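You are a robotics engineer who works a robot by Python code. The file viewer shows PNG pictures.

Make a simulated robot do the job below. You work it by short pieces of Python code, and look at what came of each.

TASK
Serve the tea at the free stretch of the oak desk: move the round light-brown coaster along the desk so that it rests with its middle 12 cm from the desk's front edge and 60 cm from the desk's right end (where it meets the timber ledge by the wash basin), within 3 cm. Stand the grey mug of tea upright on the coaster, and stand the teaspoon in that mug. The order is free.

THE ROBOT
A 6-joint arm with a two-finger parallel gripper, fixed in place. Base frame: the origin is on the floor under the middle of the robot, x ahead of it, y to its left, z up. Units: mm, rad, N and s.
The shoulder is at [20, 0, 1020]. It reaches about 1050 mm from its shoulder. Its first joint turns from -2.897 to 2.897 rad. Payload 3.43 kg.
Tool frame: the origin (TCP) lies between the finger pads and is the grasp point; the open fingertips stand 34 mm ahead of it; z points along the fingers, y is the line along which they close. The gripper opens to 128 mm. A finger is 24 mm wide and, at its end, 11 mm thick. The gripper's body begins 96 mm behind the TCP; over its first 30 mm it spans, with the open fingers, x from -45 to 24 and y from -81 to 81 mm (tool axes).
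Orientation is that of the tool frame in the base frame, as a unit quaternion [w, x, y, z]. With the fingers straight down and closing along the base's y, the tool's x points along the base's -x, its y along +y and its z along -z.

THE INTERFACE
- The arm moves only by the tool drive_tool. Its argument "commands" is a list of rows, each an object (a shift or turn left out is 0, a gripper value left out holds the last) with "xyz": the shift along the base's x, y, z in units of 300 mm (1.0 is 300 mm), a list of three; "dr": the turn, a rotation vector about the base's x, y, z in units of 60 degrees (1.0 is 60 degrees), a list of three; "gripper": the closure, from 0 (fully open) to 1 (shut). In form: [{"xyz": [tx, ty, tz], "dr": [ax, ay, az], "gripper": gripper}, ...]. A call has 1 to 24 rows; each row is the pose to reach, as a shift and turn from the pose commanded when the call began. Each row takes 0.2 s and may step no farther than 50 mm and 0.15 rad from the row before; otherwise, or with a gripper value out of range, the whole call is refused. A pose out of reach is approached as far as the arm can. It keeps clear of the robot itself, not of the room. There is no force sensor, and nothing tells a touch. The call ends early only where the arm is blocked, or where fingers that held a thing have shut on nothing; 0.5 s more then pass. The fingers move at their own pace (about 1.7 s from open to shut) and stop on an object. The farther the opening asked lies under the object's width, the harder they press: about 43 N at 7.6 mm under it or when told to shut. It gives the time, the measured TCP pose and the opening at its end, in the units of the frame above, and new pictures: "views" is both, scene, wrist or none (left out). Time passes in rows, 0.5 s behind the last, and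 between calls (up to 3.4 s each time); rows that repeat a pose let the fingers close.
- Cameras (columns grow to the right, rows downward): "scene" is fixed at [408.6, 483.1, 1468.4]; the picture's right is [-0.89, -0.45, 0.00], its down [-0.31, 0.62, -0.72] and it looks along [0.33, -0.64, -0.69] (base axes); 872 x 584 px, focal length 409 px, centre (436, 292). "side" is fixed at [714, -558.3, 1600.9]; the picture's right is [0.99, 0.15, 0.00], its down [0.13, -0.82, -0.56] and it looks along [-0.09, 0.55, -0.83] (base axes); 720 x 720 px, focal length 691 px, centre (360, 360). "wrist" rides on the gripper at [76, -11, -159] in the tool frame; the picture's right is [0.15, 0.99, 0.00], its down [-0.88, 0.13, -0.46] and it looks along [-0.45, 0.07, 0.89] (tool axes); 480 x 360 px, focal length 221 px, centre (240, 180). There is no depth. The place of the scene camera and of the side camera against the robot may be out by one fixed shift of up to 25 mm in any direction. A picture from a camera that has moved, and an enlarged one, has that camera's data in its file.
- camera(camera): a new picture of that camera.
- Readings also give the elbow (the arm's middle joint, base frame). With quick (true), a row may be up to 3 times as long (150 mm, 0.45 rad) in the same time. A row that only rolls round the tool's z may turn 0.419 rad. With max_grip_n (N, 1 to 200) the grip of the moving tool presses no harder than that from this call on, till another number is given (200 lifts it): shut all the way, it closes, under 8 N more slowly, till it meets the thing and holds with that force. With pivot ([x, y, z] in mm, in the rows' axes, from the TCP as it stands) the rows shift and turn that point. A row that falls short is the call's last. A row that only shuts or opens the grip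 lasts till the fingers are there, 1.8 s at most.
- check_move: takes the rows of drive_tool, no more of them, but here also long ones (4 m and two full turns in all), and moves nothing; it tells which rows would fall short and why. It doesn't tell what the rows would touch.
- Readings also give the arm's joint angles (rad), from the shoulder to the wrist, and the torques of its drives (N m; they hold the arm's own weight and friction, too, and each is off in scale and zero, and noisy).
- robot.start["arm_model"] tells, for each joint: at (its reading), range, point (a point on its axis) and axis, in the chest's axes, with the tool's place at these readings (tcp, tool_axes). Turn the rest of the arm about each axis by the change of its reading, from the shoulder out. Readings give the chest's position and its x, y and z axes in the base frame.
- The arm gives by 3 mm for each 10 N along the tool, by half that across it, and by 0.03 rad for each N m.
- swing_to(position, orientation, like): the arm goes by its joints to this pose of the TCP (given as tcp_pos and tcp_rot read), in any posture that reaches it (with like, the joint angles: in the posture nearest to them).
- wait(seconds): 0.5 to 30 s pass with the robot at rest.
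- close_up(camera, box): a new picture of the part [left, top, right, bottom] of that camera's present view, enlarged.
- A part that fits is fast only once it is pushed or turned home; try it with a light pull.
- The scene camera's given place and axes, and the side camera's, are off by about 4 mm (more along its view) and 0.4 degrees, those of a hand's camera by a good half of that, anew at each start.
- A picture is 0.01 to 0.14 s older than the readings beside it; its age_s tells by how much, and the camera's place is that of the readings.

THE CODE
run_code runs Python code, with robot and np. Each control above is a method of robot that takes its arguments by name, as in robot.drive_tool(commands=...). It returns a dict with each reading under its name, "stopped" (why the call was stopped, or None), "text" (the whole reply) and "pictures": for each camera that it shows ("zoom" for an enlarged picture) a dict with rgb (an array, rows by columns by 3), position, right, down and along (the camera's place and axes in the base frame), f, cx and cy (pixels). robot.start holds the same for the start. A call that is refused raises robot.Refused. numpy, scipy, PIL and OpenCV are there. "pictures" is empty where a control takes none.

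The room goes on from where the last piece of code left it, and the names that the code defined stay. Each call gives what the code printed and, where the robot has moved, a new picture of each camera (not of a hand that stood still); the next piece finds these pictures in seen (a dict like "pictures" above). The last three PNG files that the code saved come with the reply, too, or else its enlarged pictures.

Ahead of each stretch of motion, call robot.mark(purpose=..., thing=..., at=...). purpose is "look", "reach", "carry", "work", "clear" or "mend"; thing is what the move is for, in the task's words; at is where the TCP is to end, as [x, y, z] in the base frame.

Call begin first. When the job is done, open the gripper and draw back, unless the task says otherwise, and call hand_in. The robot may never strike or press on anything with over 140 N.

Request:
begin()

```text
The code runs in /workdir/runs/start0.
t: 0.0
tcp_pos: [478.8, -266.3, 1080.0]
tcp_rot: [0.0, 0.0, 1.0, 0.0]
width: 127.9
joint angles: [0.524, 0.234, 0.0, 1.599, 0.0, 1.309, -0.524]
joint torques: [-0.08, -16.88, 0.27, -10.77, 0.05, 0.06, -0.05]
elbow: [136.6, -65.7, 1401.1]
chest position: [-0.4, 0.2, 1018.7]
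chest axes: [[1.0, -0.0002, -0.0003], [0.0002, 1.0, 0.0], [0.0003, 0.0, 1.0]]
at 0 s; pictures: scene, wrist, side
```

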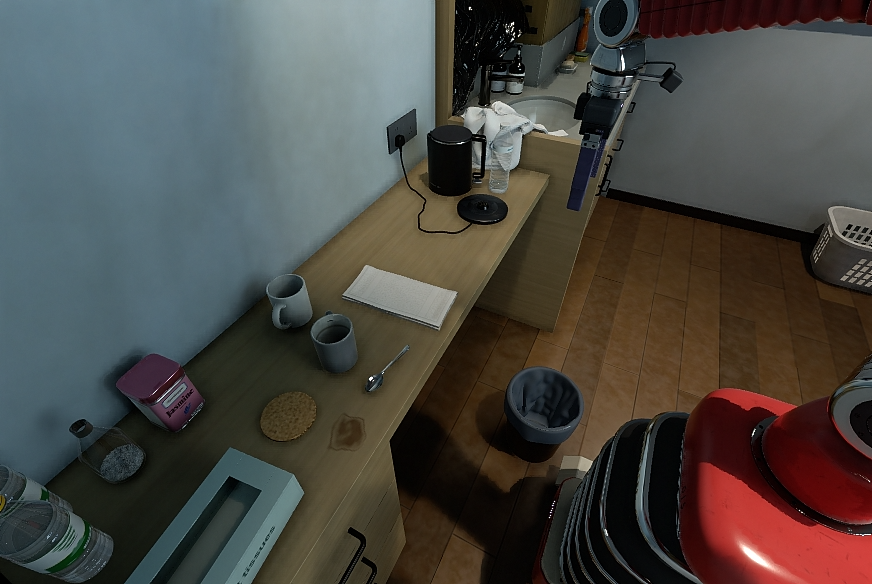

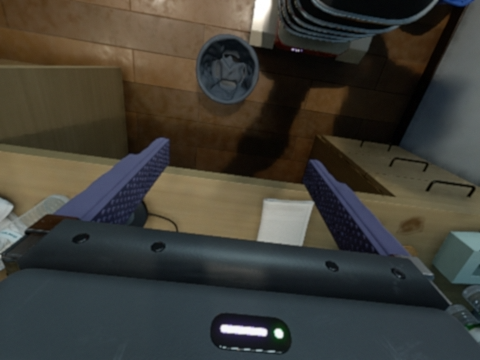

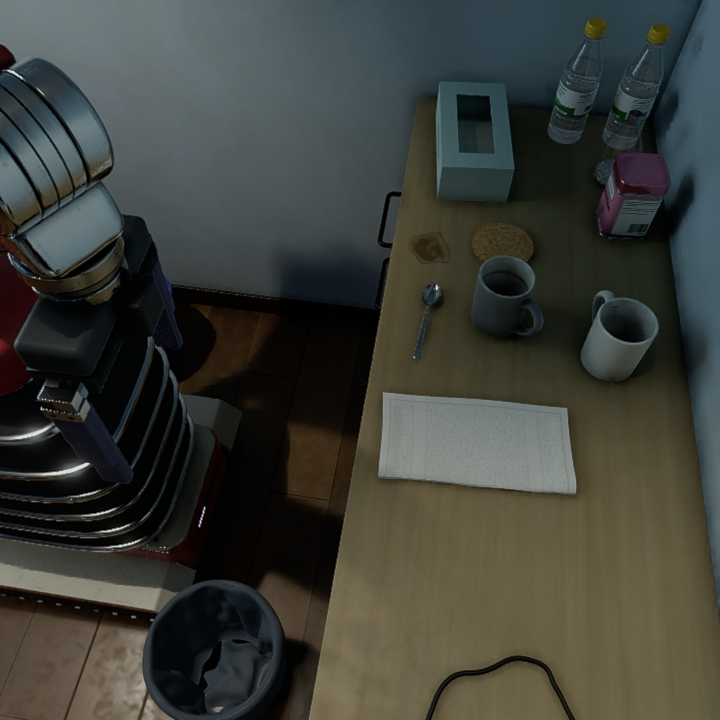

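```python
import json
S=robot.start
print(S.keys())
print(S['arm_model'])
for k,p in S['pictures'].items():
    print(k,{a:b for a,b in p.items() if a!='rgb'})
from PIL import Image
r=robot.close_up(camera='side',box=[390,200,690,400]); print(r['text'])
r=robot.close_up(camera='scene',box=[240,260,440,460]); print(r['text'])
r=robot.close_up(camera='scene',box=[400,80,620,260]); print(r['text'])
```

```text
dict_keys(['stopped', 'text', 't', 'tcp_pos', 'tcp_rot', 'width', 'joint angles', 'joint torques', 'elbow', 'chest position', 'chest axes', 'pictures', 'arm_model'])
{'at': [0.5243, 0.23387, 0.0, 1.59872, 0.0, 1.30882, -0.52395], 'range': [[-2.86234, 2.86234], [-1.46608, 2.05949], [0.0, 0.0], [0.03491, 2.56563], [-2.86234, 2.86234], [-2.00713, 2.00713], [-3.00197, 3.00197]], 'point': [[19.8, 0.0, -173.5], [19.7, 0.0, 1.5], [43.7, -13.9, 117.7], [133.3, -65.7, 379.8], [249.7, -133.0, 385.2], [478.1, -265.1, 314.6], [478.1, -265.1, 244.6]], 'axis': [[0.0003, 0.0, -1.0], [0.5006, 0.8657, 0.0001], [0.0, 0.0, 0.0], [0.5006, 0.8657, 0.0001], [0.8363, -0.4835, -0.2586], [0.5005, 0.8657, 0.0001], [0.0003, -0.0001, -1.0]], 'slides': [False, False, False, False, False, False, False], 'tcp': [478.2, -265.1, 63.6], 'tool_axes': [[-1.0, 0.0002, -0.0003], [0.0002, 1.0, -0.0001], [0.0003, -0.0001, -1.0]]}
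scene {'position': array([ 408.6,  483.1, 1468.4]), 'right': array([-0.8924, -0.4512,  0.    ]), 'down': array([-0.312 ,  0.6171, -0.7224]), 'along': array([ 0.326 , -0.6447, -0.6914]), 'f': 409.4, 'cx': 436.0, 'cy': 292.0, 'age_s': 0.044}
wrist {'position': array([ 402. , -275.4, 1240.7]), 'right': array([-1.448e-01,  9.895e-01,  9.000e-04]), 'down': array([0.8813, 0.1286, 0.4548]), 'along': array([ 0.4499,  0.0666, -0.8906]), 'f': 220.9, 'cx': 240.0, 'cy': 180.0, 'age_s': 0.052}
side {'position': array([ 714. , -558.3, 1600.9]), 'right': array([0.9882, 0.1531, 0.    ]), 'down': array([ 0.1269, -0.819 , -0.5595]), 'along': array([-0.0857,  0.5529, -0.8288]), 'f': 690.9, 'cx': 360.0, 'cy': 360.0, 'age_s': 0.042}
2.40 times; it has an f, cx and cy of its own
2.92 times; it has an f, cx and cy of its own
3.24 times; it has an f, cx and cy of its own
at 0 s; pictures: 002_zoom.png, 003_zoom.png, 004_zoom.png
```

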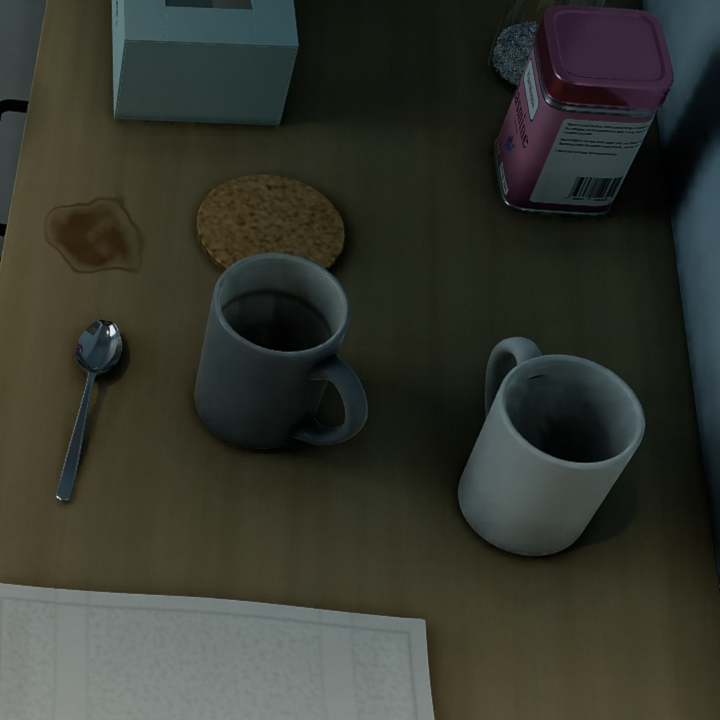

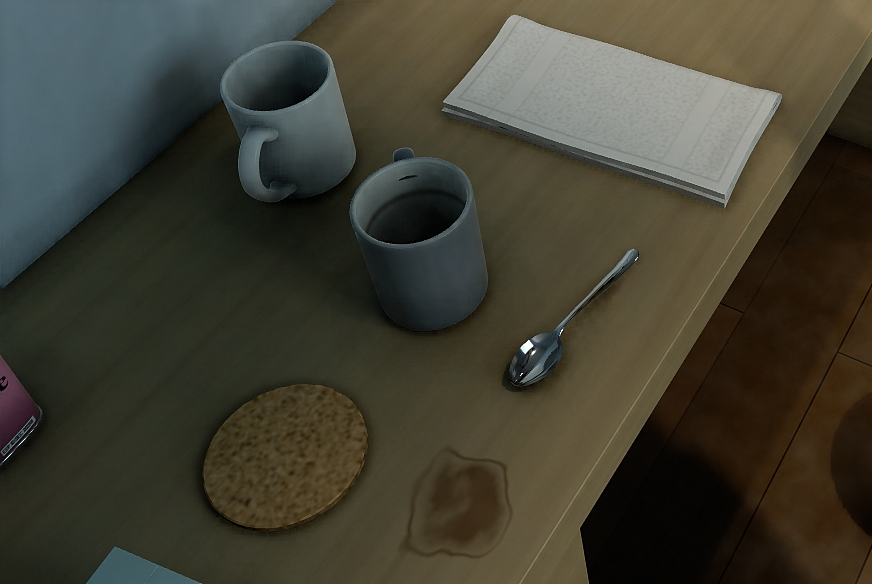

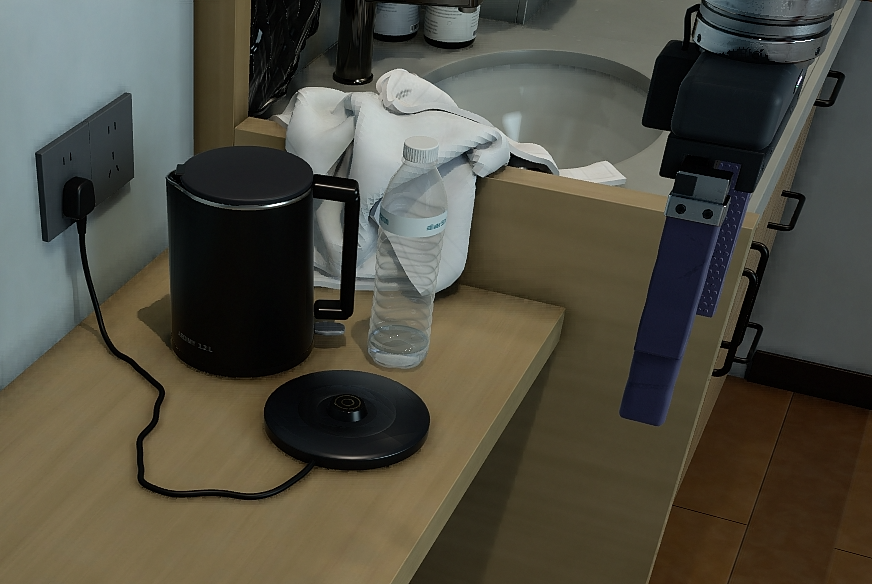

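```python
from scipy.spatial.transform import Rotation as Rot
from scipy.optimize import least_squares
import cv2
def ray(p,u,v):
    d=p['along']+p['right']*(u-p['cx'])/p['f']+p['down']*(v-p['cy'])/p['f']
    return np.array(p['position'],float),d/np.linalg.norm(d)
def proj(p,X):
    d=np.array(X,float)-p['position']; z=d@p['along']
    return np.stack([p['cx']+p['f']*(d@p['right'])/z,p['cy']+p['f']*(d@p['down'])/z],-1)
def onz(p,u,v,z):
    o,d=ray(p,u,v); return o+d*(z-o[2])/d[2]
def tri(*obs):
    A=np.zeros((3,3));b=np.zeros(3);rs=[]
    for p,u,v in obs:
        o,d=ray(p,u,v);M=np.eye(3)-np.outer(d,d);A+=M;b+=M@o;rs.append((o,M))
    X=np.linalg.solve(A,b)
    return X,[round(float(np.linalg.norm(M@(X-o))),1) for o,M in rs]
def zoom(cam,box):
    return robot.close_up(camera=cam,box=box)['pictures']['zoom']
def save(p,name,gamma=1.0,scale=1):
    im=p['rgb'] if isinstance(p,dict) else p
    im=(255*(im/255.)**gamma).astype(np.uint8)
    if scale!=1: im=cv2.resize(im,None,fx=scale,fy=scale,interpolation=cv2.INTER_CUBIC)
    Image.fromarray(im).save(name)
P0=S['pictures']
Z={}
Z['side_f']=zoom('side',[20,270,260,510])
Z['scene_f']=zoom('scene',[520,120,680,227])
Z['side_a']=zoom('side',[370,270,610,510])
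save(Z['side_f'],'a.png',0.6);save(Z['scene_f'],'b.png',0.6);save(Z['side_a'],'c.png',0.7)
for k in Z: print(k,{a:b for a,b in Z[k].items() if a!='rgb'},Z[k]['rgb'].shape)
```

```text
side_f {'position': array([ 714. , -558.3, 1600.9]), 'right': array([0.9882, 0.1531, 0.    ]), 'down': array([ 0.1269, -0.819 , -0.5595]), 'along': array([-0.0857,  0.5529, -0.8288]), 'f': 2072.7, 'cx': 1020.0, 'cy': 270.0, 'age_s': 0.042} (720, 720, 3)
scene_f {'position': array([ 408.6,  483.1, 1468.4]), 'right': array([-0.8924, -0.4512,  0.    ]), 'down': array([-0.312 ,  0.6171, -0.7224]), 'along': array([ 0.326 , -0.6447, -0.6914]), 'f': 2231.1, 'cx': -457.8, 'cy': 937.8, 'age_s': 0.044} (584, 872, 3)
side_a {'position': array([ 714. , -558.3, 1600.9]), 'right': array([0.9882, 0.1531, 0.    ]), 'down': array([ 0.1269, -0.819 , -0.5595]), 'along': array([-0.0857,  0.5529, -0.8288]), 'f': 2072.7, 'cx': -30.0, 'cy': 270.0, 'age_s': 0.042} (720, 720, 3)
at 0 s; pictures: a.png, b.png, c.png
```

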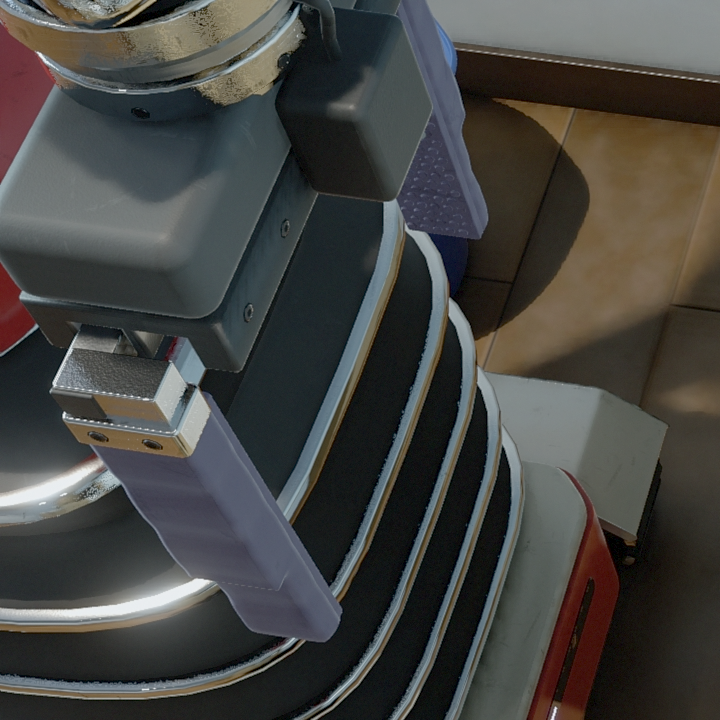

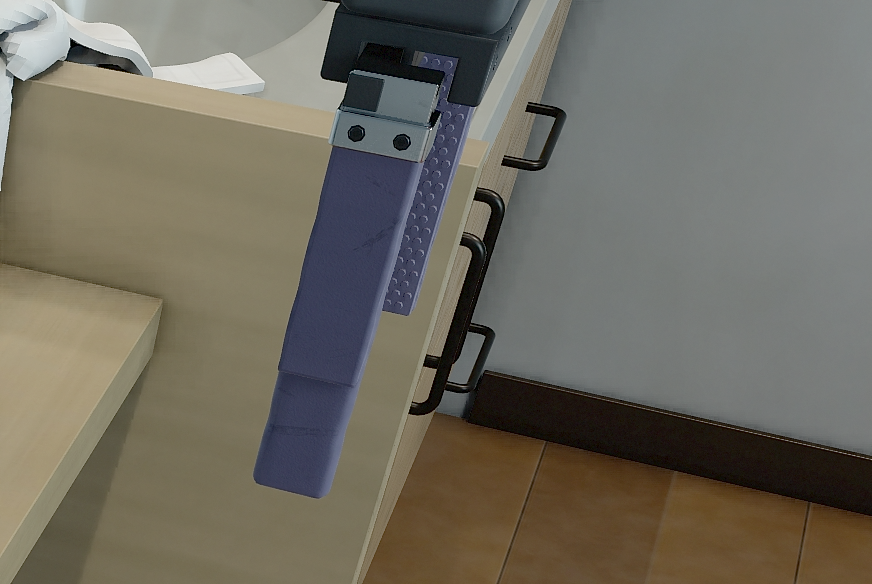

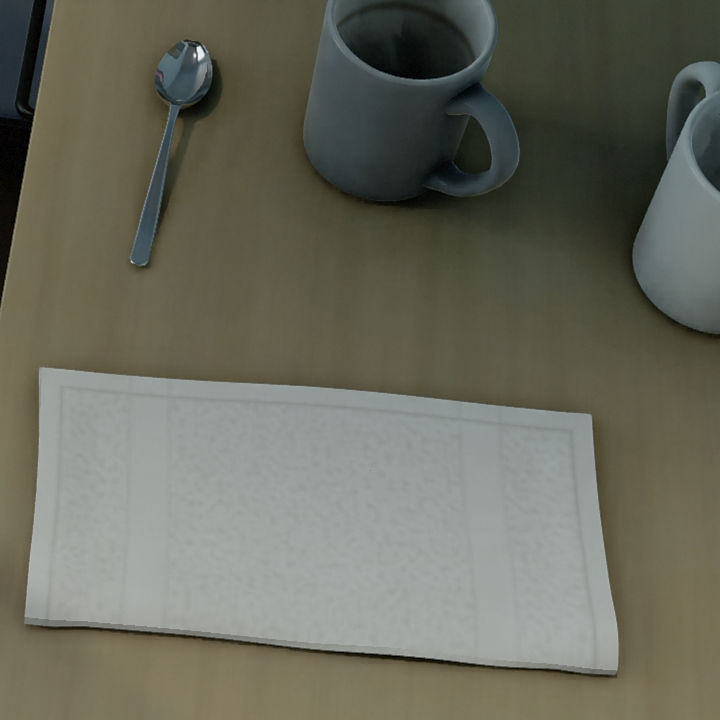

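```python
def zm(cam,box):
    # model of zoom camera from box
    return zoom(cam,box)
Z['side_b']=zoom('side',[390,200,690,400])
Z['scene_b']=zoom('scene',[240,260,440,460])
Z['scene_e']=zoom('scene',[400,80,620,260])
sa,sb,cb,ce=Z['side_a'],Z['side_b'],Z['scene_b'],Z['scene_e']
for n,o in dict(nap_fl=[(sa,40,368),(cb,726,196)],nap_bl=[(sa,591,414),(cb,443,101)],nap_br=[(sa,618,670),(cb,514,15)],nap_fr=[(sa,25,619),(cb,781,94)],
   sp_end=[(sa,139,266),(cb,636,250)],sp_tip=[(sa,192,40),(cb,513,387)],coaster=[(sb,271,226),(cb,286,455)],stain=[(sb,139,269),(cb,447,449)],
   mugrim=[(sb,282,302),(cb,411,202)],wm=[(sb,573,411),(cb,277,77)]).items():
    print(n,*tri(*o))
T=np.array(S['tcp_pos'])
for k in ['side_f','scene_f']:
  for sy in (1,-1):
    for yy in (64,75):
      print(k,sy,yy,[proj(Z[k],T+[sx*12,sy*yy,-34]).round(0) for sx in (-1,1)])
```

```text
nap_fl [672.07604795 -59.96275655 781.86344846] [2.6, 2.6]
nap_bl [923.93012981 -45.84592108 783.60650009] [3.6, 3.6]
nap_br [ 935.55540549 -167.92995781  779.50913384] [4.5, 4.5]
nap_fr [ 682.60540269 -184.14996019  778.82024939] [2.7, 2.7]
sp_end [711.2225349   10.31648172 772.57242779] [2.8, 2.8]
sp_tip [723.63022623 151.78913265 778.3834124 ] [3.4, 3.4]
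coaster [826.86674475 256.76363986 773.60659524] [3.5, 3.5]
stain [740.55602589 205.84525615 770.49182845] [2.3, 2.3]
mugrim [823.129787   106.15403394 865.92027137] [3.3, 3.3]
wm [986.6101653   51.94002132 865.08516976] [3.6, 3.6]
side_f 1 64 [array([440., 232.]), array([511., 241.])]
side_f 1 75 [array([450., 205.]), array([520., 214.])]
side_f -1 64 [array([305., 585.]), array([384., 597.])]
side_f -1 75 [array([292., 620.]), array([372., 631.])]
scene_f 1 64 [array([305., 535.]), array([234., 517.])]
scene_f 1 75 [array([297., 551.]), array([226., 533.])]
scene_f -1 64 [array([384., 364.]), array([319., 349.])]
scene_f -1 75 [array([390., 351.]), array([326., 336.])]
at 0 s; pictures: 008_zoom.png, 009_zoom.png, 010_zoom.png
```

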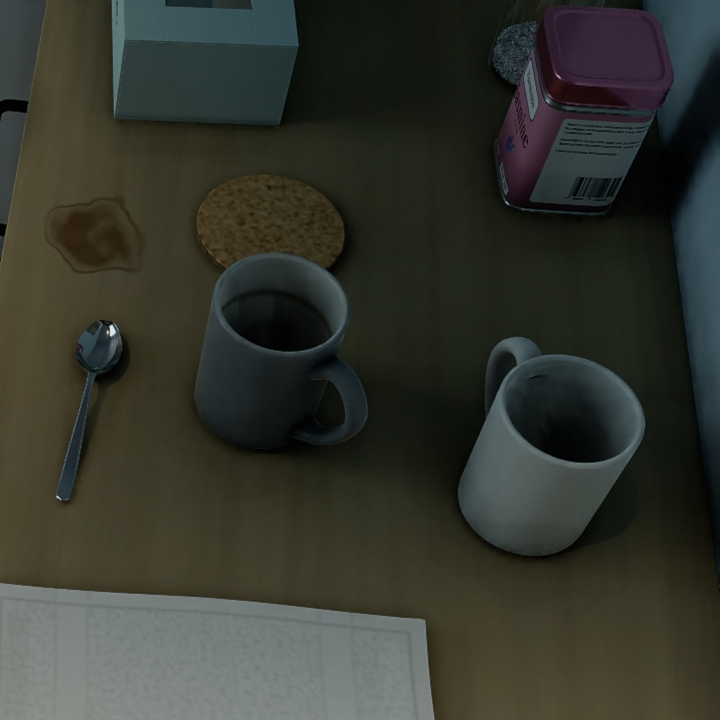

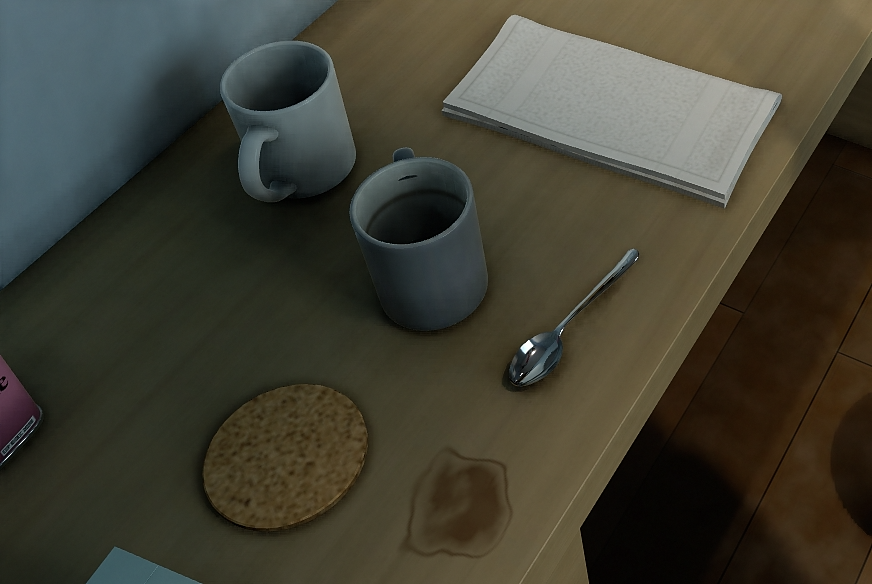

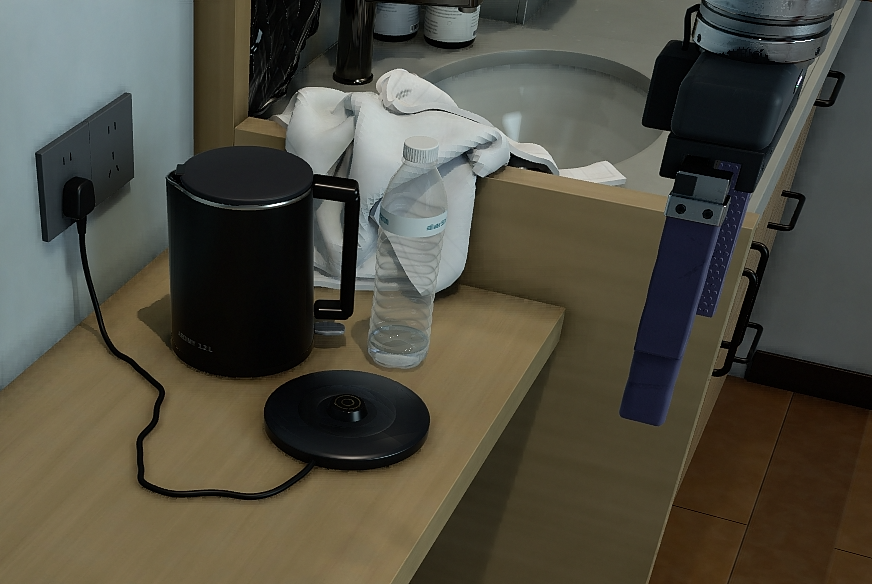

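```python
Z['w_a']=zoom('wrist',[240,120,480,300])
Z['w_b']=zoom('wrist',[0,50,240,230])
Z['side_c']=zoom('side',[400,560,640,720])
save(Z['w_a'],'a.png',0.7,2);save(Z['w_b'],'b.png',0.7,2);save(Z['side_c'],'c.png',0.7)
for k in ['w_a','w_b','side_c']: print(k,{a:b for a,b in Z[k].items() if a!='rgb'},Z[k]['rgb'].shape)
```

```text
w_a {'position': array([ 402. , -275.4, 1240.7]), 'right': array([-1.448e-01,  9.895e-01,  9.000e-04]), 'down': array([0.8813, 0.1286, 0.4548]), 'along': array([ 0.4499,  0.0666, -0.8906]), 'f': 441.7, 'cx': 0.0, 'cy': 120.0, 'age_s': 0.052} (360, 480, 3)
w_b {'position': array([ 402. , -275.4, 1240.7]), 'right': array([-1.448e-01,  9.895e-01,  9.000e-04]), 'down': array([0.8813, 0.1286, 0.4548]), 'along': array([ 0.4499,  0.0666, -0.8906]), 'f': 441.7, 'cx': 480.0, 'cy': 260.0, 'age_s': 0.052} (360, 480, 3)
side_c {'position': array([ 714. , -558.3, 1600.9]), 'right': array([0.9882, 0.1531, 0.    ]), 'down': array([ 0.1269, -0.819 , -0.5595]), 'along': array([-0.0857,  0.5529, -0.8288]), 'f': 2072.7, 'cx': -120.0, 'cy': -360.0, 'age_s': 0.042} (720, 720, 3)
at 0 s; pictures: a.png, b.png, c.png
```

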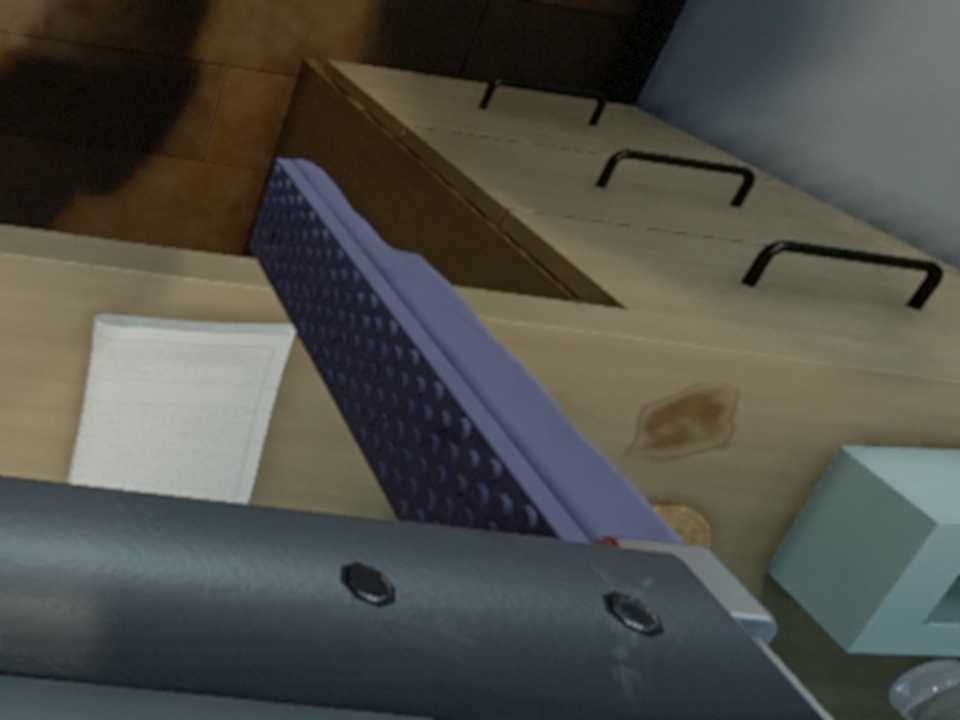

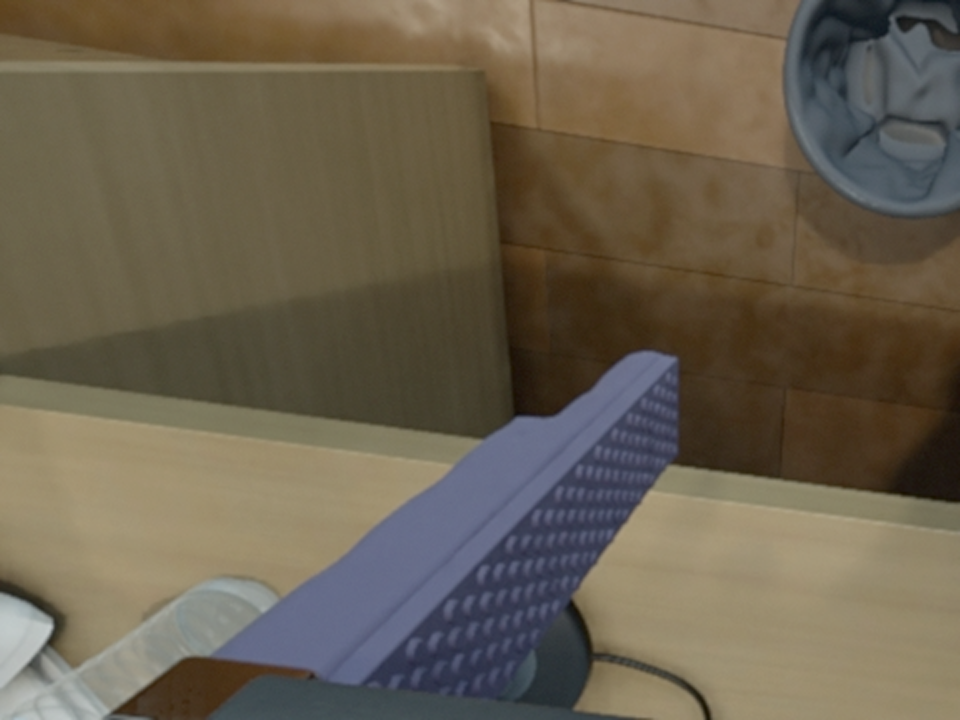

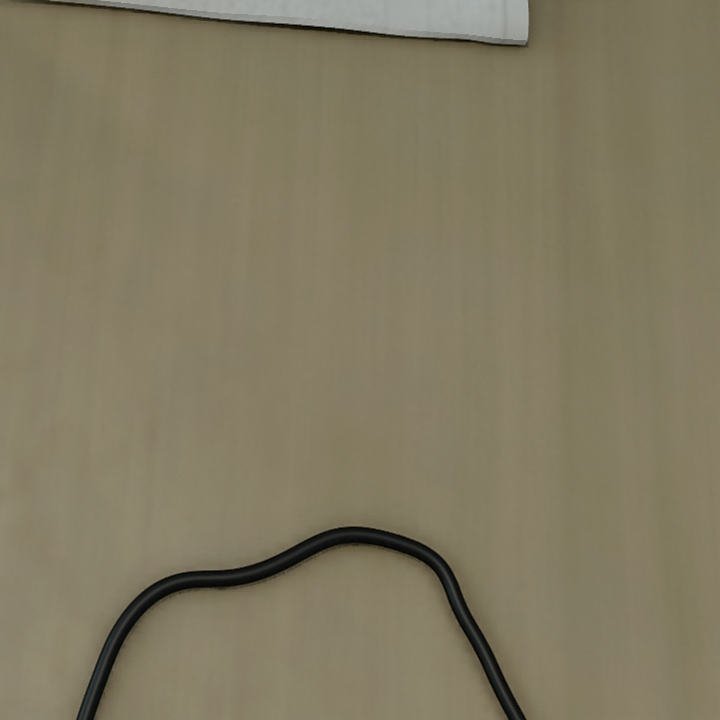

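```python
Z['scene_t']=zoom('scene',[190,390,400,530])
Z['side_t']=zoom('side',[390,70,600,280])
Z['scene_l']=zoom('scene',[460,250,700,410])
save(Z['scene_t'],'a.png',0.6);save(Z['side_t'],'b.png',0.6);save(Z['scene_l'],'c.png',0.5)
```

```text
at 0 s; pictures: a.png, b.png, c.png
```

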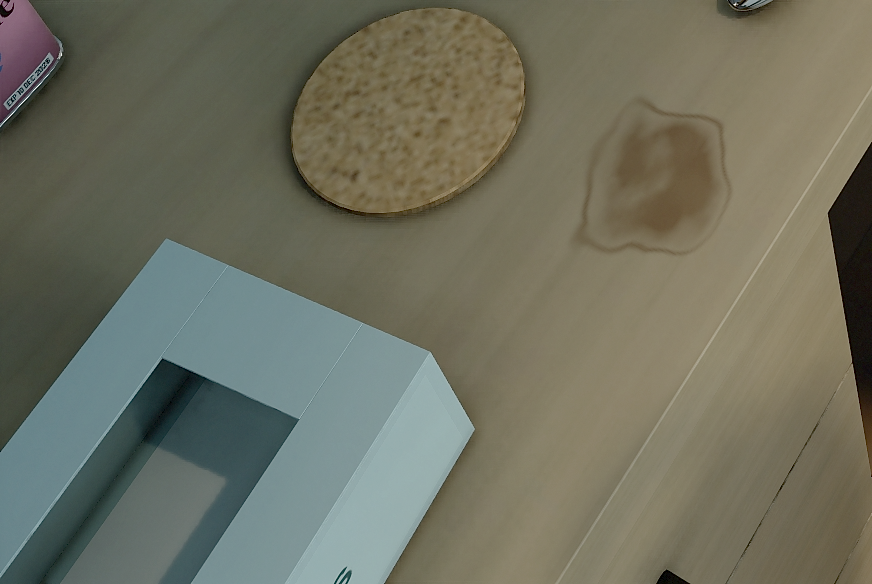

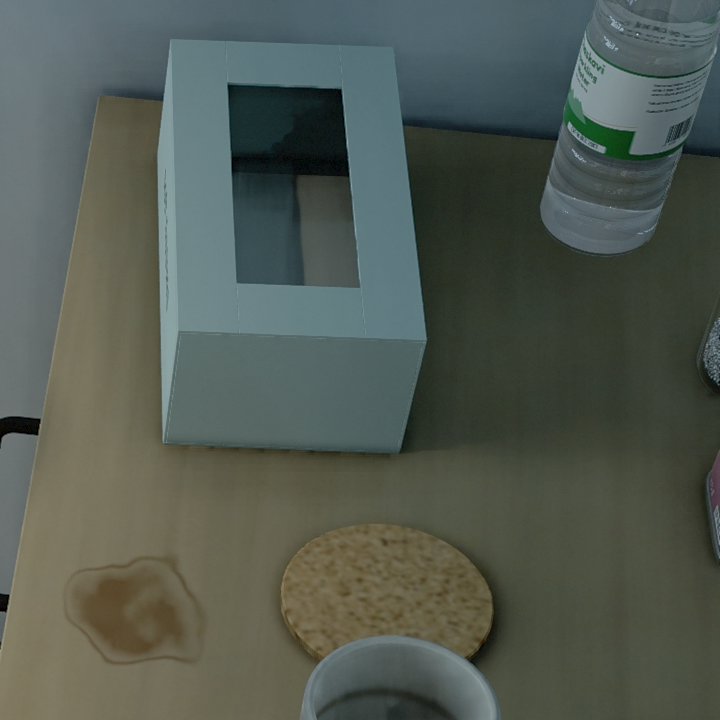

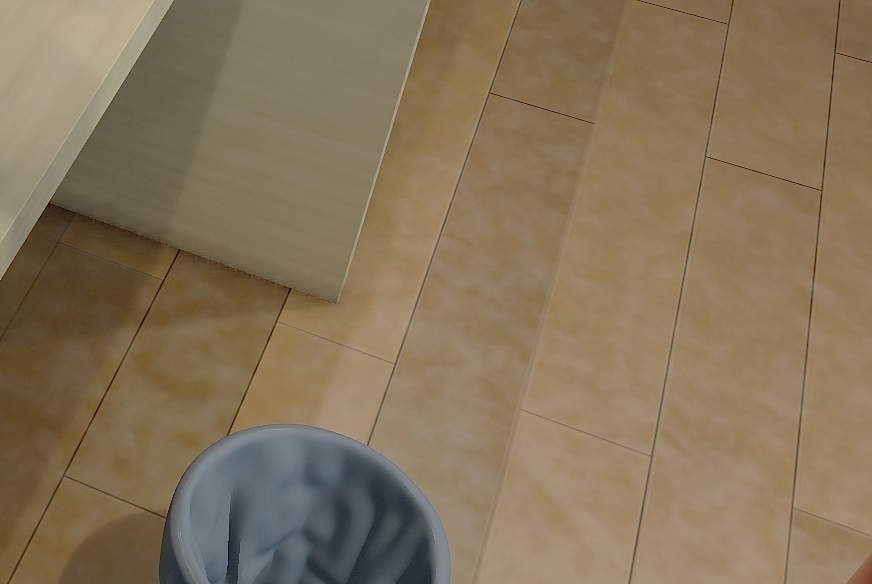

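```python
OBS=[];KNOWN={};PLANE={}
def camtype(p):
    if np.allclose(p['position'],P0['scene']['position']): return 'scene'
    if np.allclose(p['position'],P0['side']['position']): return 'side'
    return 'wrist'
def strip(p): return {k:v for k,v in p.items() if k!='rgb'}
def ob(n,p,u,v,s=1.5,sc=1): OBS.append((n,strip(p),u/sc,v/sc,s/sc))
IDX={'scene':0,'side':6,'wrist':12}
def corr(p,x=None):
    if x is None: x=CAL
    t=camtype(p);i=IDX[t]
    R=np.stack([p['right'],p['down'],p['along']],1)
    pos=p['position']+R@x[i:i+3]+(x[18:21] if t!='wrist' else 0)
    R2=R@Rot.from_rotvec(x[i+3:i+6]).as_matrix()
    q=dict(p);q.update(position=pos,right=R2[:,0],down=R2[:,1],along=R2[:,2]);return q
ct,st,cl,wa,wb,sf,cf=[Z[k] for k in ['scene_t','side_t','scene_l','w_a','w_b','side_f','scene_f']]
ob('nap_fl',sa,40,368);ob('nap_fl',cb,726,196)
ob('nap_bl',sa,591,414);ob('nap_bl',cb,443,101)
ob('nap_br',sa,618,668,2.5);ob('nap_br',cb,514,15,2)
ob('nap_fr',sa,25,618,2.5);ob('nap_fr',cb,781,94,2);ob('nap_fr',wa,95,320,4,2)
ob('sp_end',sa,139,265);ob('sp_end',cb,636,250)
ob('coaster',st,387,598,3);ob('coaster',ct,408,110,3)
ob('stain1',st,196,661,3);ob('stain1',ct,641,98,3);ob('stain1',wa,628,455,4,2)
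ob('stain2',st,174,557,3);ob('stain2',ct,578,240,3)
ob('stain3',st,108,661,3);ob('stain3',ct,720,121,3)
ob('t_fb',st,163,443);ob('t_fb',ct,475,429);ob('t_fb',wa,843,446,3,2)
ob('t_ft',st,178,331);ob('t_ft',ct,430,351);ob('t_ft',wa,936,524,3,2)
ob('t_bt',st,426,340);ob('t_bt',ct,167,238);ob('t_bt',wa,848,652,3,2)
ob('t_bb',st,401,452);ob('t_bb',wa,769,570,3,2)
ob('t_h1',st,236,283);ob('t_h1',ct,299,419)
ob('t_h2',st,360,288);ob('t_h2',ct,162,358)
ob('mugrim',sb,282,302,2);ob('mugrim',cb,411,201,2)
ob('wm',sb,573,411,2);ob('wm',cb,277,76,2)
ob('ledgefoot',cl,337,303,2);ob('ledgefoot',wb,485,70,3,2);PLANE['ledgefoot']=0
ob('fl1',cl,277,322);ob('fl1',wb,538,128,3,2);PLANE['fl1']=0
ob('fl2',cl,64,476);ob('fl2',wb,793,286,4,2);PLANE['fl2']=0
for n in ['stain1','stain2','stain3','t_fb','t_bb']: PLANE[n]='desk'
# finger tips (inner edge corners & outer mid)
KNOWN['fA']=T+[12,64,-34];ob('fA',sf,481,239,4);
KNOWN['fB']=T+[0,-74,-34];ob('fB',sf,289,637,5)
KNOWN['fC']=T+[0,74,-34];ob('fC',cf,289,491,5)
KNOWN['fD']=T+[-12,-64,-34];ob('fD',cf,409,315,4)
ob('fD',wb,678,358,4,2)
KNOWN['fE']=T+[-12,64,-34];ob('fE',wa,277,157,4,2)
ob('fA',wa,249,250,5,2)
KNOWN['fF']=T+[12,-64,-34];ob('fF',wb,678,456,5,2)
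def solve(verbose=True):
    global CAL,PTS,DESK
    names=sorted({o[0] for o in OBS}-set(KNOWN))
    X0=[]
    for n in names:
        oo=[(o[1],o[2],o[3]) for o in OBS if o[0]==n]
        X0.append(tri(*oo)[0] if len(oo)>1 else onz(*oo[0],760))
    sig=np.r_[[3,3,5],[.005]*3,[3,3,5],[.005]*3,[1.5,1.5,3],[.003]*3,[14]*3]
    def res(x):
        pts={n:x[22+3*i:25+3*i] for i,n in enumerate(names)};pts.update(KNOWN)
        r=[(proj(corr(p,x),pts[n])-[u,v])/s for n,p,u,v,s in OBS]
        r.append(x[:21]/sig)
        r.append([(pts[n][2]-(x[21] if z=='desk' else z))/0.7 for n,z in PLANE.items()])
        return np.concatenate(r)
    sol=least_squares(res,np.r_[np.zeros(21),765,np.ravel(X0)],x_scale='jac',loss='soft_l1',f_scale=2)
    x=sol.x;CAL=x[:21];DESK=x[21];PTS={n:x[22+3*i:25+3*i] for i,n in enumerate(names)}
    sd=np.sqrt(np.diag(np.linalg.inv(sol.jac.T@sol.jac)))
    np.set_printoptions(suppress=True,precision=4,linewidth=150)
    print('cal',CAL,'desk',DESK,sd[21])
    if verbose:
        for i,n in enumerate(names): print(n,PTS[n].round(1),sd[22+3*i:25+3*i].round(1))
    rr=sol.fun[:2*len(OBS)].reshape(-1,2)
    for o,r in zip(OBS,rr):
        if np.abs(r).max()>1.5: print('res',o[0],camtype(o[1]),r.round(1))
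solve()
print('front edge')
for p,u,v in [(st,98,97),(st,0,668),(sa,55,0),(sa,0,322),(P0['side'],310,718),(ct,556,583),(ct,871,86),(ce,564,308),(ce,392,582),(cf,162,299),(wb,0,201.5),(wb,479,266),(wa,0,126)]:
    print(camtype(p),onz(corr(p),u,v,DESK).round(1))
print('end',[onz(corr(p),u,v,DESK).round(1) for p,u,v in [(ce,462,285),(cf,0,263),(ce,168,252)]])
```

```text
cal [  0.2835   0.4053   4.8291  -0.0001   0.0015  -0.0005   0.2085  -1.4172   0.083    0.0041   0.0025   0.0003  -1.1572  -2.1691   2.0487   0.0014
   0.0001  -0.0009   3.5053   6.4969 -15.6635] desk 760.5685336049114 2.7703725794234737
coaster [829.2 264.  763. ] [2.5 3.  3.1]
fl1 [ 545.6 -800.3   -0. ] [3.3 4.  0.7]
fl2 [ 697.4 -466.3    0. ] [3.3 3.8 0.7]
ledgefoot [ 486.8 -863.6    0. ] [3.5 4.2 0.7]
mugrim [825.4 113.9 854.8] [2.2 2.5 2.4]
nap_bl [925.7 -37.2 771.5] [2.6 2.  2.5]
nap_br [ 936.7 -158.4  767.2] [2.7 2.  2.9]
nap_fl [675.1 -50.4 770.2] [1.5 1.7 2.2]
nap_fr [ 685.4 -173.9  766.7] [1.6 1.5 2.5]
sp_end [713.9  19.7 761.9] [1.7 1.9 2.4]
stain1 [742.4 212.  760.6] [2.1 2.7 2.8]
stain2 [726.6 277.6 760.6] [2.2 3.  2.8]
stain3 [703.1 205.5 760.7] [2.  2.7 2.8]
t_bb [833.  368.2 760.5] [2.5 3.7 2.9]
t_bt [832.5 368.  831.1] [2.4 3.4 2.7]
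t_fb [714.9 356.5 760.4] [2.  3.2 2.8]
t_ft [715.8 356.1 831.1] [2.  3.2 2.6]
t_h1 [740.4 395.  831.5] [2.1 3.4 2.8]
t_h2 [799.8 401.2 830.8] [2.4 3.5 2.8]
wm [988.2  59.3 853.3] [2.9 2.5 2.6]
front edge
side [653.2 632.5 760.6]
side [653.3 194.1 760.6]
side [652.1 182.9 760.6]
side [652.4 -22.  760.6]
side [ 651.2 -460.2  760.6]
scene [653.2 385.6 760.6]
scene [652.9 160.1 760.6]
scene [ 650.  -858.6  760.6]
scene [ 649.8 -340.2  760.6]
scene [ 649.5 -860.1  760.6]
wrist [ 646.9 -791.   760.6]
wrist [ 649.8 -241.1  760.6]
wrist [ 649.6 -239.9  760.6]
end [array([ 764.1, -859. ,  760.6]), array([ 757. , -859.8,  760.6]), array([1088.9, -783.4,  760.6])]
at 0 s; pictures: none, as the robot has not moved
```

```python
Z['side_m']=zoom('side',[445,215,575,345])
Z['scene_m']=zoom('scene',[250,300,430,450])
Z['scene_s']=zoom('scene',[345,335,435,400])
Z['side_s']=zoom('side',[380,272,476,368])
def circ(c,r,z,n=72):
    a=np.linspace(0,2*np.pi,n,endpoint=False);return np.c_[c[0]+r*np.cos(a),c[1]+r*np.sin(a),np.full(n,z)]
def over(p,sets,name,gamma=0.6,scale=1):
    im=(255*(p['rgb']/255.)**gamma).astype(np.uint8)
    if scale!=1: im=cv2.resize(im,None,fx=scale,fy=scale,interpolation=cv2.INTER_CUBIC)
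    im=np.ascontiguousarray(im)
    cols=[(255,0,0),(0,255,0),(255,255,0),(0,255,255),(255,0,255)]
    for i,s in enumerate(sets):
        for u,v in proj(corr(p),np.atleast_2d(s))*scale:
            if abs(u)<5000 and abs(v)<5000: cv2.circle(im,(int(u),int(v)),1,cols[i%5],-1)
    Image.fromarray(im).save(name)
m=PTS['mugrim'];c=PTS['coaster']
sets=[circ(m,40,m[2]),circ(m,40,DESK+3),circ(c,49,DESK+5),circ(c,49,DESK)]
over(Z['side_m'],sets,'a.png');over(Z['scene_m'],sets,'b.png')
a=Z['scene_s']['rgb'];b=cv2.resize(Z['side_s']['rgb'],(584,584))
save(Z['scene_s'],'c.png',0.6)
```

```text
at 0 s; pictures: a.png, b.png, c.png
```

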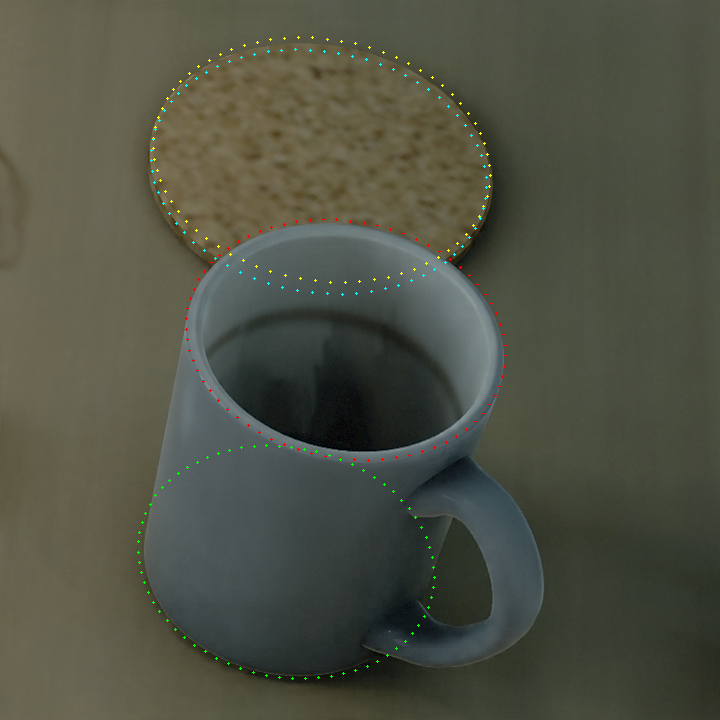

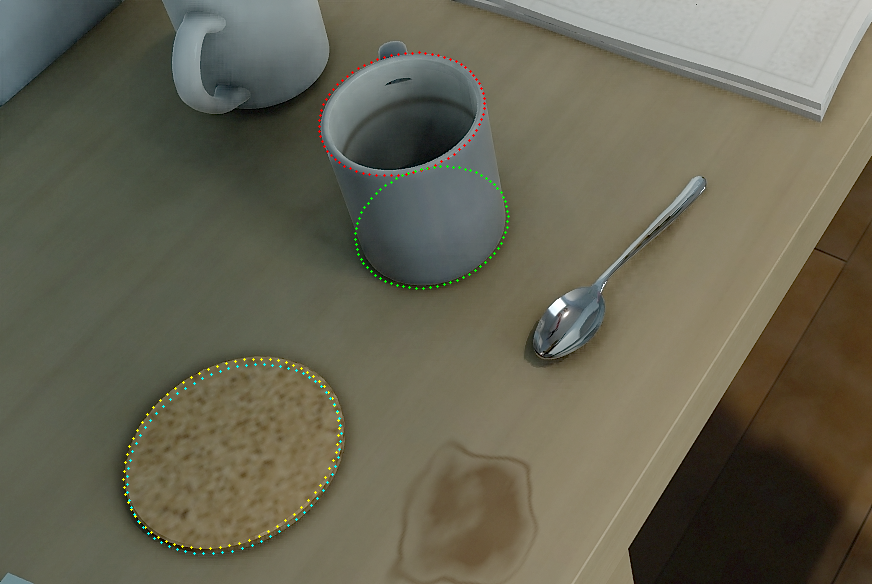

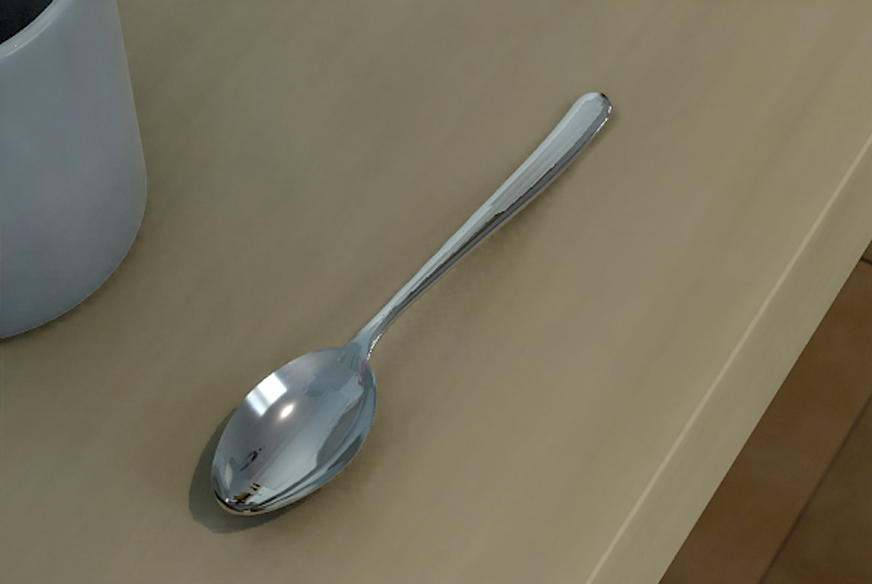

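```python
save(Z['side_s'],'d.png',0.6)
```

```text
at 0 s; pictures: d.png
```

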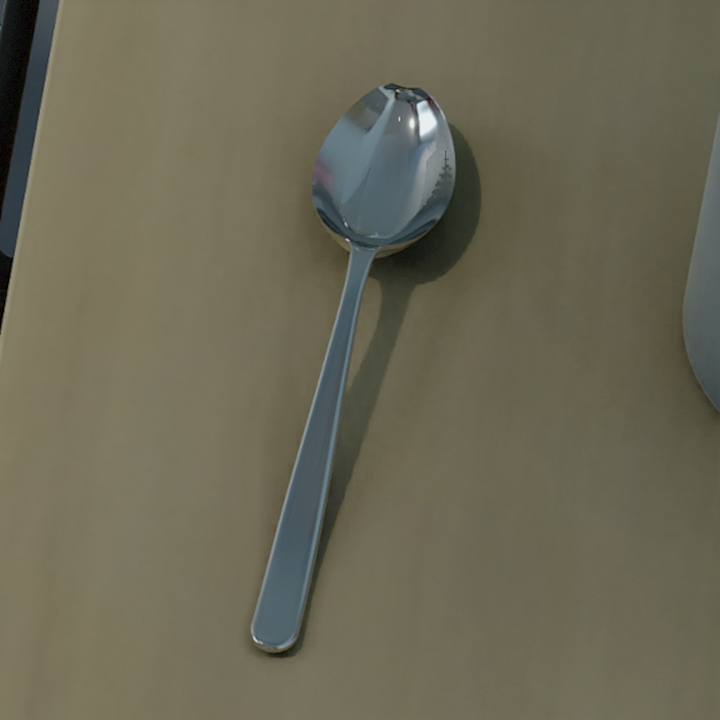

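```python
ss,cs=Z['side_s'],Z['scene_s']
for n,o in dict(end=[(ss,272,649),(cs,603,94)],neck=[(ss,362,251),(cs,361,349)],tip=[(ss,404,85),(cs,226,509)]).items():
    print(n,*tri(*[(corr(p),u,v) for p,u,v in o]))
def q2R(q): return Rot.from_quat([q[1],q[2],q[3],q[0]])
RD=q2R([0,0,1,0])
CP=np.array(S['tcp_pos'],float);CR=RD;CG=0.0
def gw(w): return float(np.clip(1-w/128,0,1))
def ease(t): return t*t*(3-2*t)
def bez(pts,s):
    pts=[np.array(p,float) for p in pts]
    while len(pts)>1: pts=[a*(1-s)+b*s for a,b in zip(pts,pts[1:])]
    return pts[0]
def path(ctrl,R=None,n=10,g=None,p0=None,R0=None,rs=(0,1),gs=(0,1),g0=None):
    p0=CP if p0 is None else p0;R0=CR if R0 is None else R0;R=R0 if R is None else R;g0=CG if g0 is None else g0
    pts=[p0]+list(ctrl);u=np.linspace(0,1,400);C=np.array([bez(pts,s) for s in u])
    L=np.r_[0,np.cumsum(np.linalg.norm(np.diff(C,axis=0),axis=1))]+u*1e-6
    rv=(R*R0.inv()).as_rotvec();out=[]
    for i in range(1,n+1):
        t=i/n;s=np.interp(ease(t)*L[-1],L,u)
        a=ease(np.clip((t-rs[0])/(rs[1]-rs[0]),0,1))
        out.append((bez(pts,s),Rot.from_rotvec(rv*a)*R0,g0 if (g is None or t<gs[0]) else g))
    return out
def rows(tr):
    return [dict(xyz=((p-CP)/300).tolist(),dr=((R*CR.inv()).as_rotvec()/(np.pi/3)).tolist(),gripper=float(g)) for p,R,g in tr]
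def steps(tr):
    ps=[CP]+[t[0] for t in tr];Rs=[CR]+[t[1] for t in tr]
    return max(np.linalg.norm(a-b) for a,b in zip(ps,ps[1:])),max((a*b.inv()).magnitude() for a,b in zip(Rs,Rs[1:]))
def go(tr,**kw):
    global CP,CR,CG,LAST
    r=robot.drive_tool(commands=rows(tr),**kw);LAST=r
    CP,CR,CG=np.array(tr[-1][0]),tr[-1][1],tr[-1][2]
    print(r['text']);print('cmd',CP.round(1),'err',(np.array(r['tcp_pos'])-CP).round(1),(q2R(r['tcp_rot'])*CR.inv()).as_rotvec().round(4),'stopped',r['stopped'])
    return r
tr=path([[640,60,1060],[800,240,1010],[829,263,915]],n=22)
print(steps(tr));print(robot.check_move(commands=rows(tr+[(np.array([829,263,795.]),RD,0)]))['text'])
```

```text
end [713.8556  19.216  761.9979] [0.1, 0.1]
neck [721.7121 112.0018 771.518 ] [0.1, 0.1]
tip [726.1927 158.5508 769.6712] [0.3, 0.3]
(np.float64(46.051999384774454), 0.0)
would fall short: row 17, 18, 19, 20, 21, 22, 23 (row 17: the arm is stretched; short by 35.0 mm and 0.0 rad; no clear posture reaches the last pose from here; it does with the tool turned by [0.367, -0.367, 0.0] rad about the base axes)
at 0 s; pictures: scene, wrist, side
```

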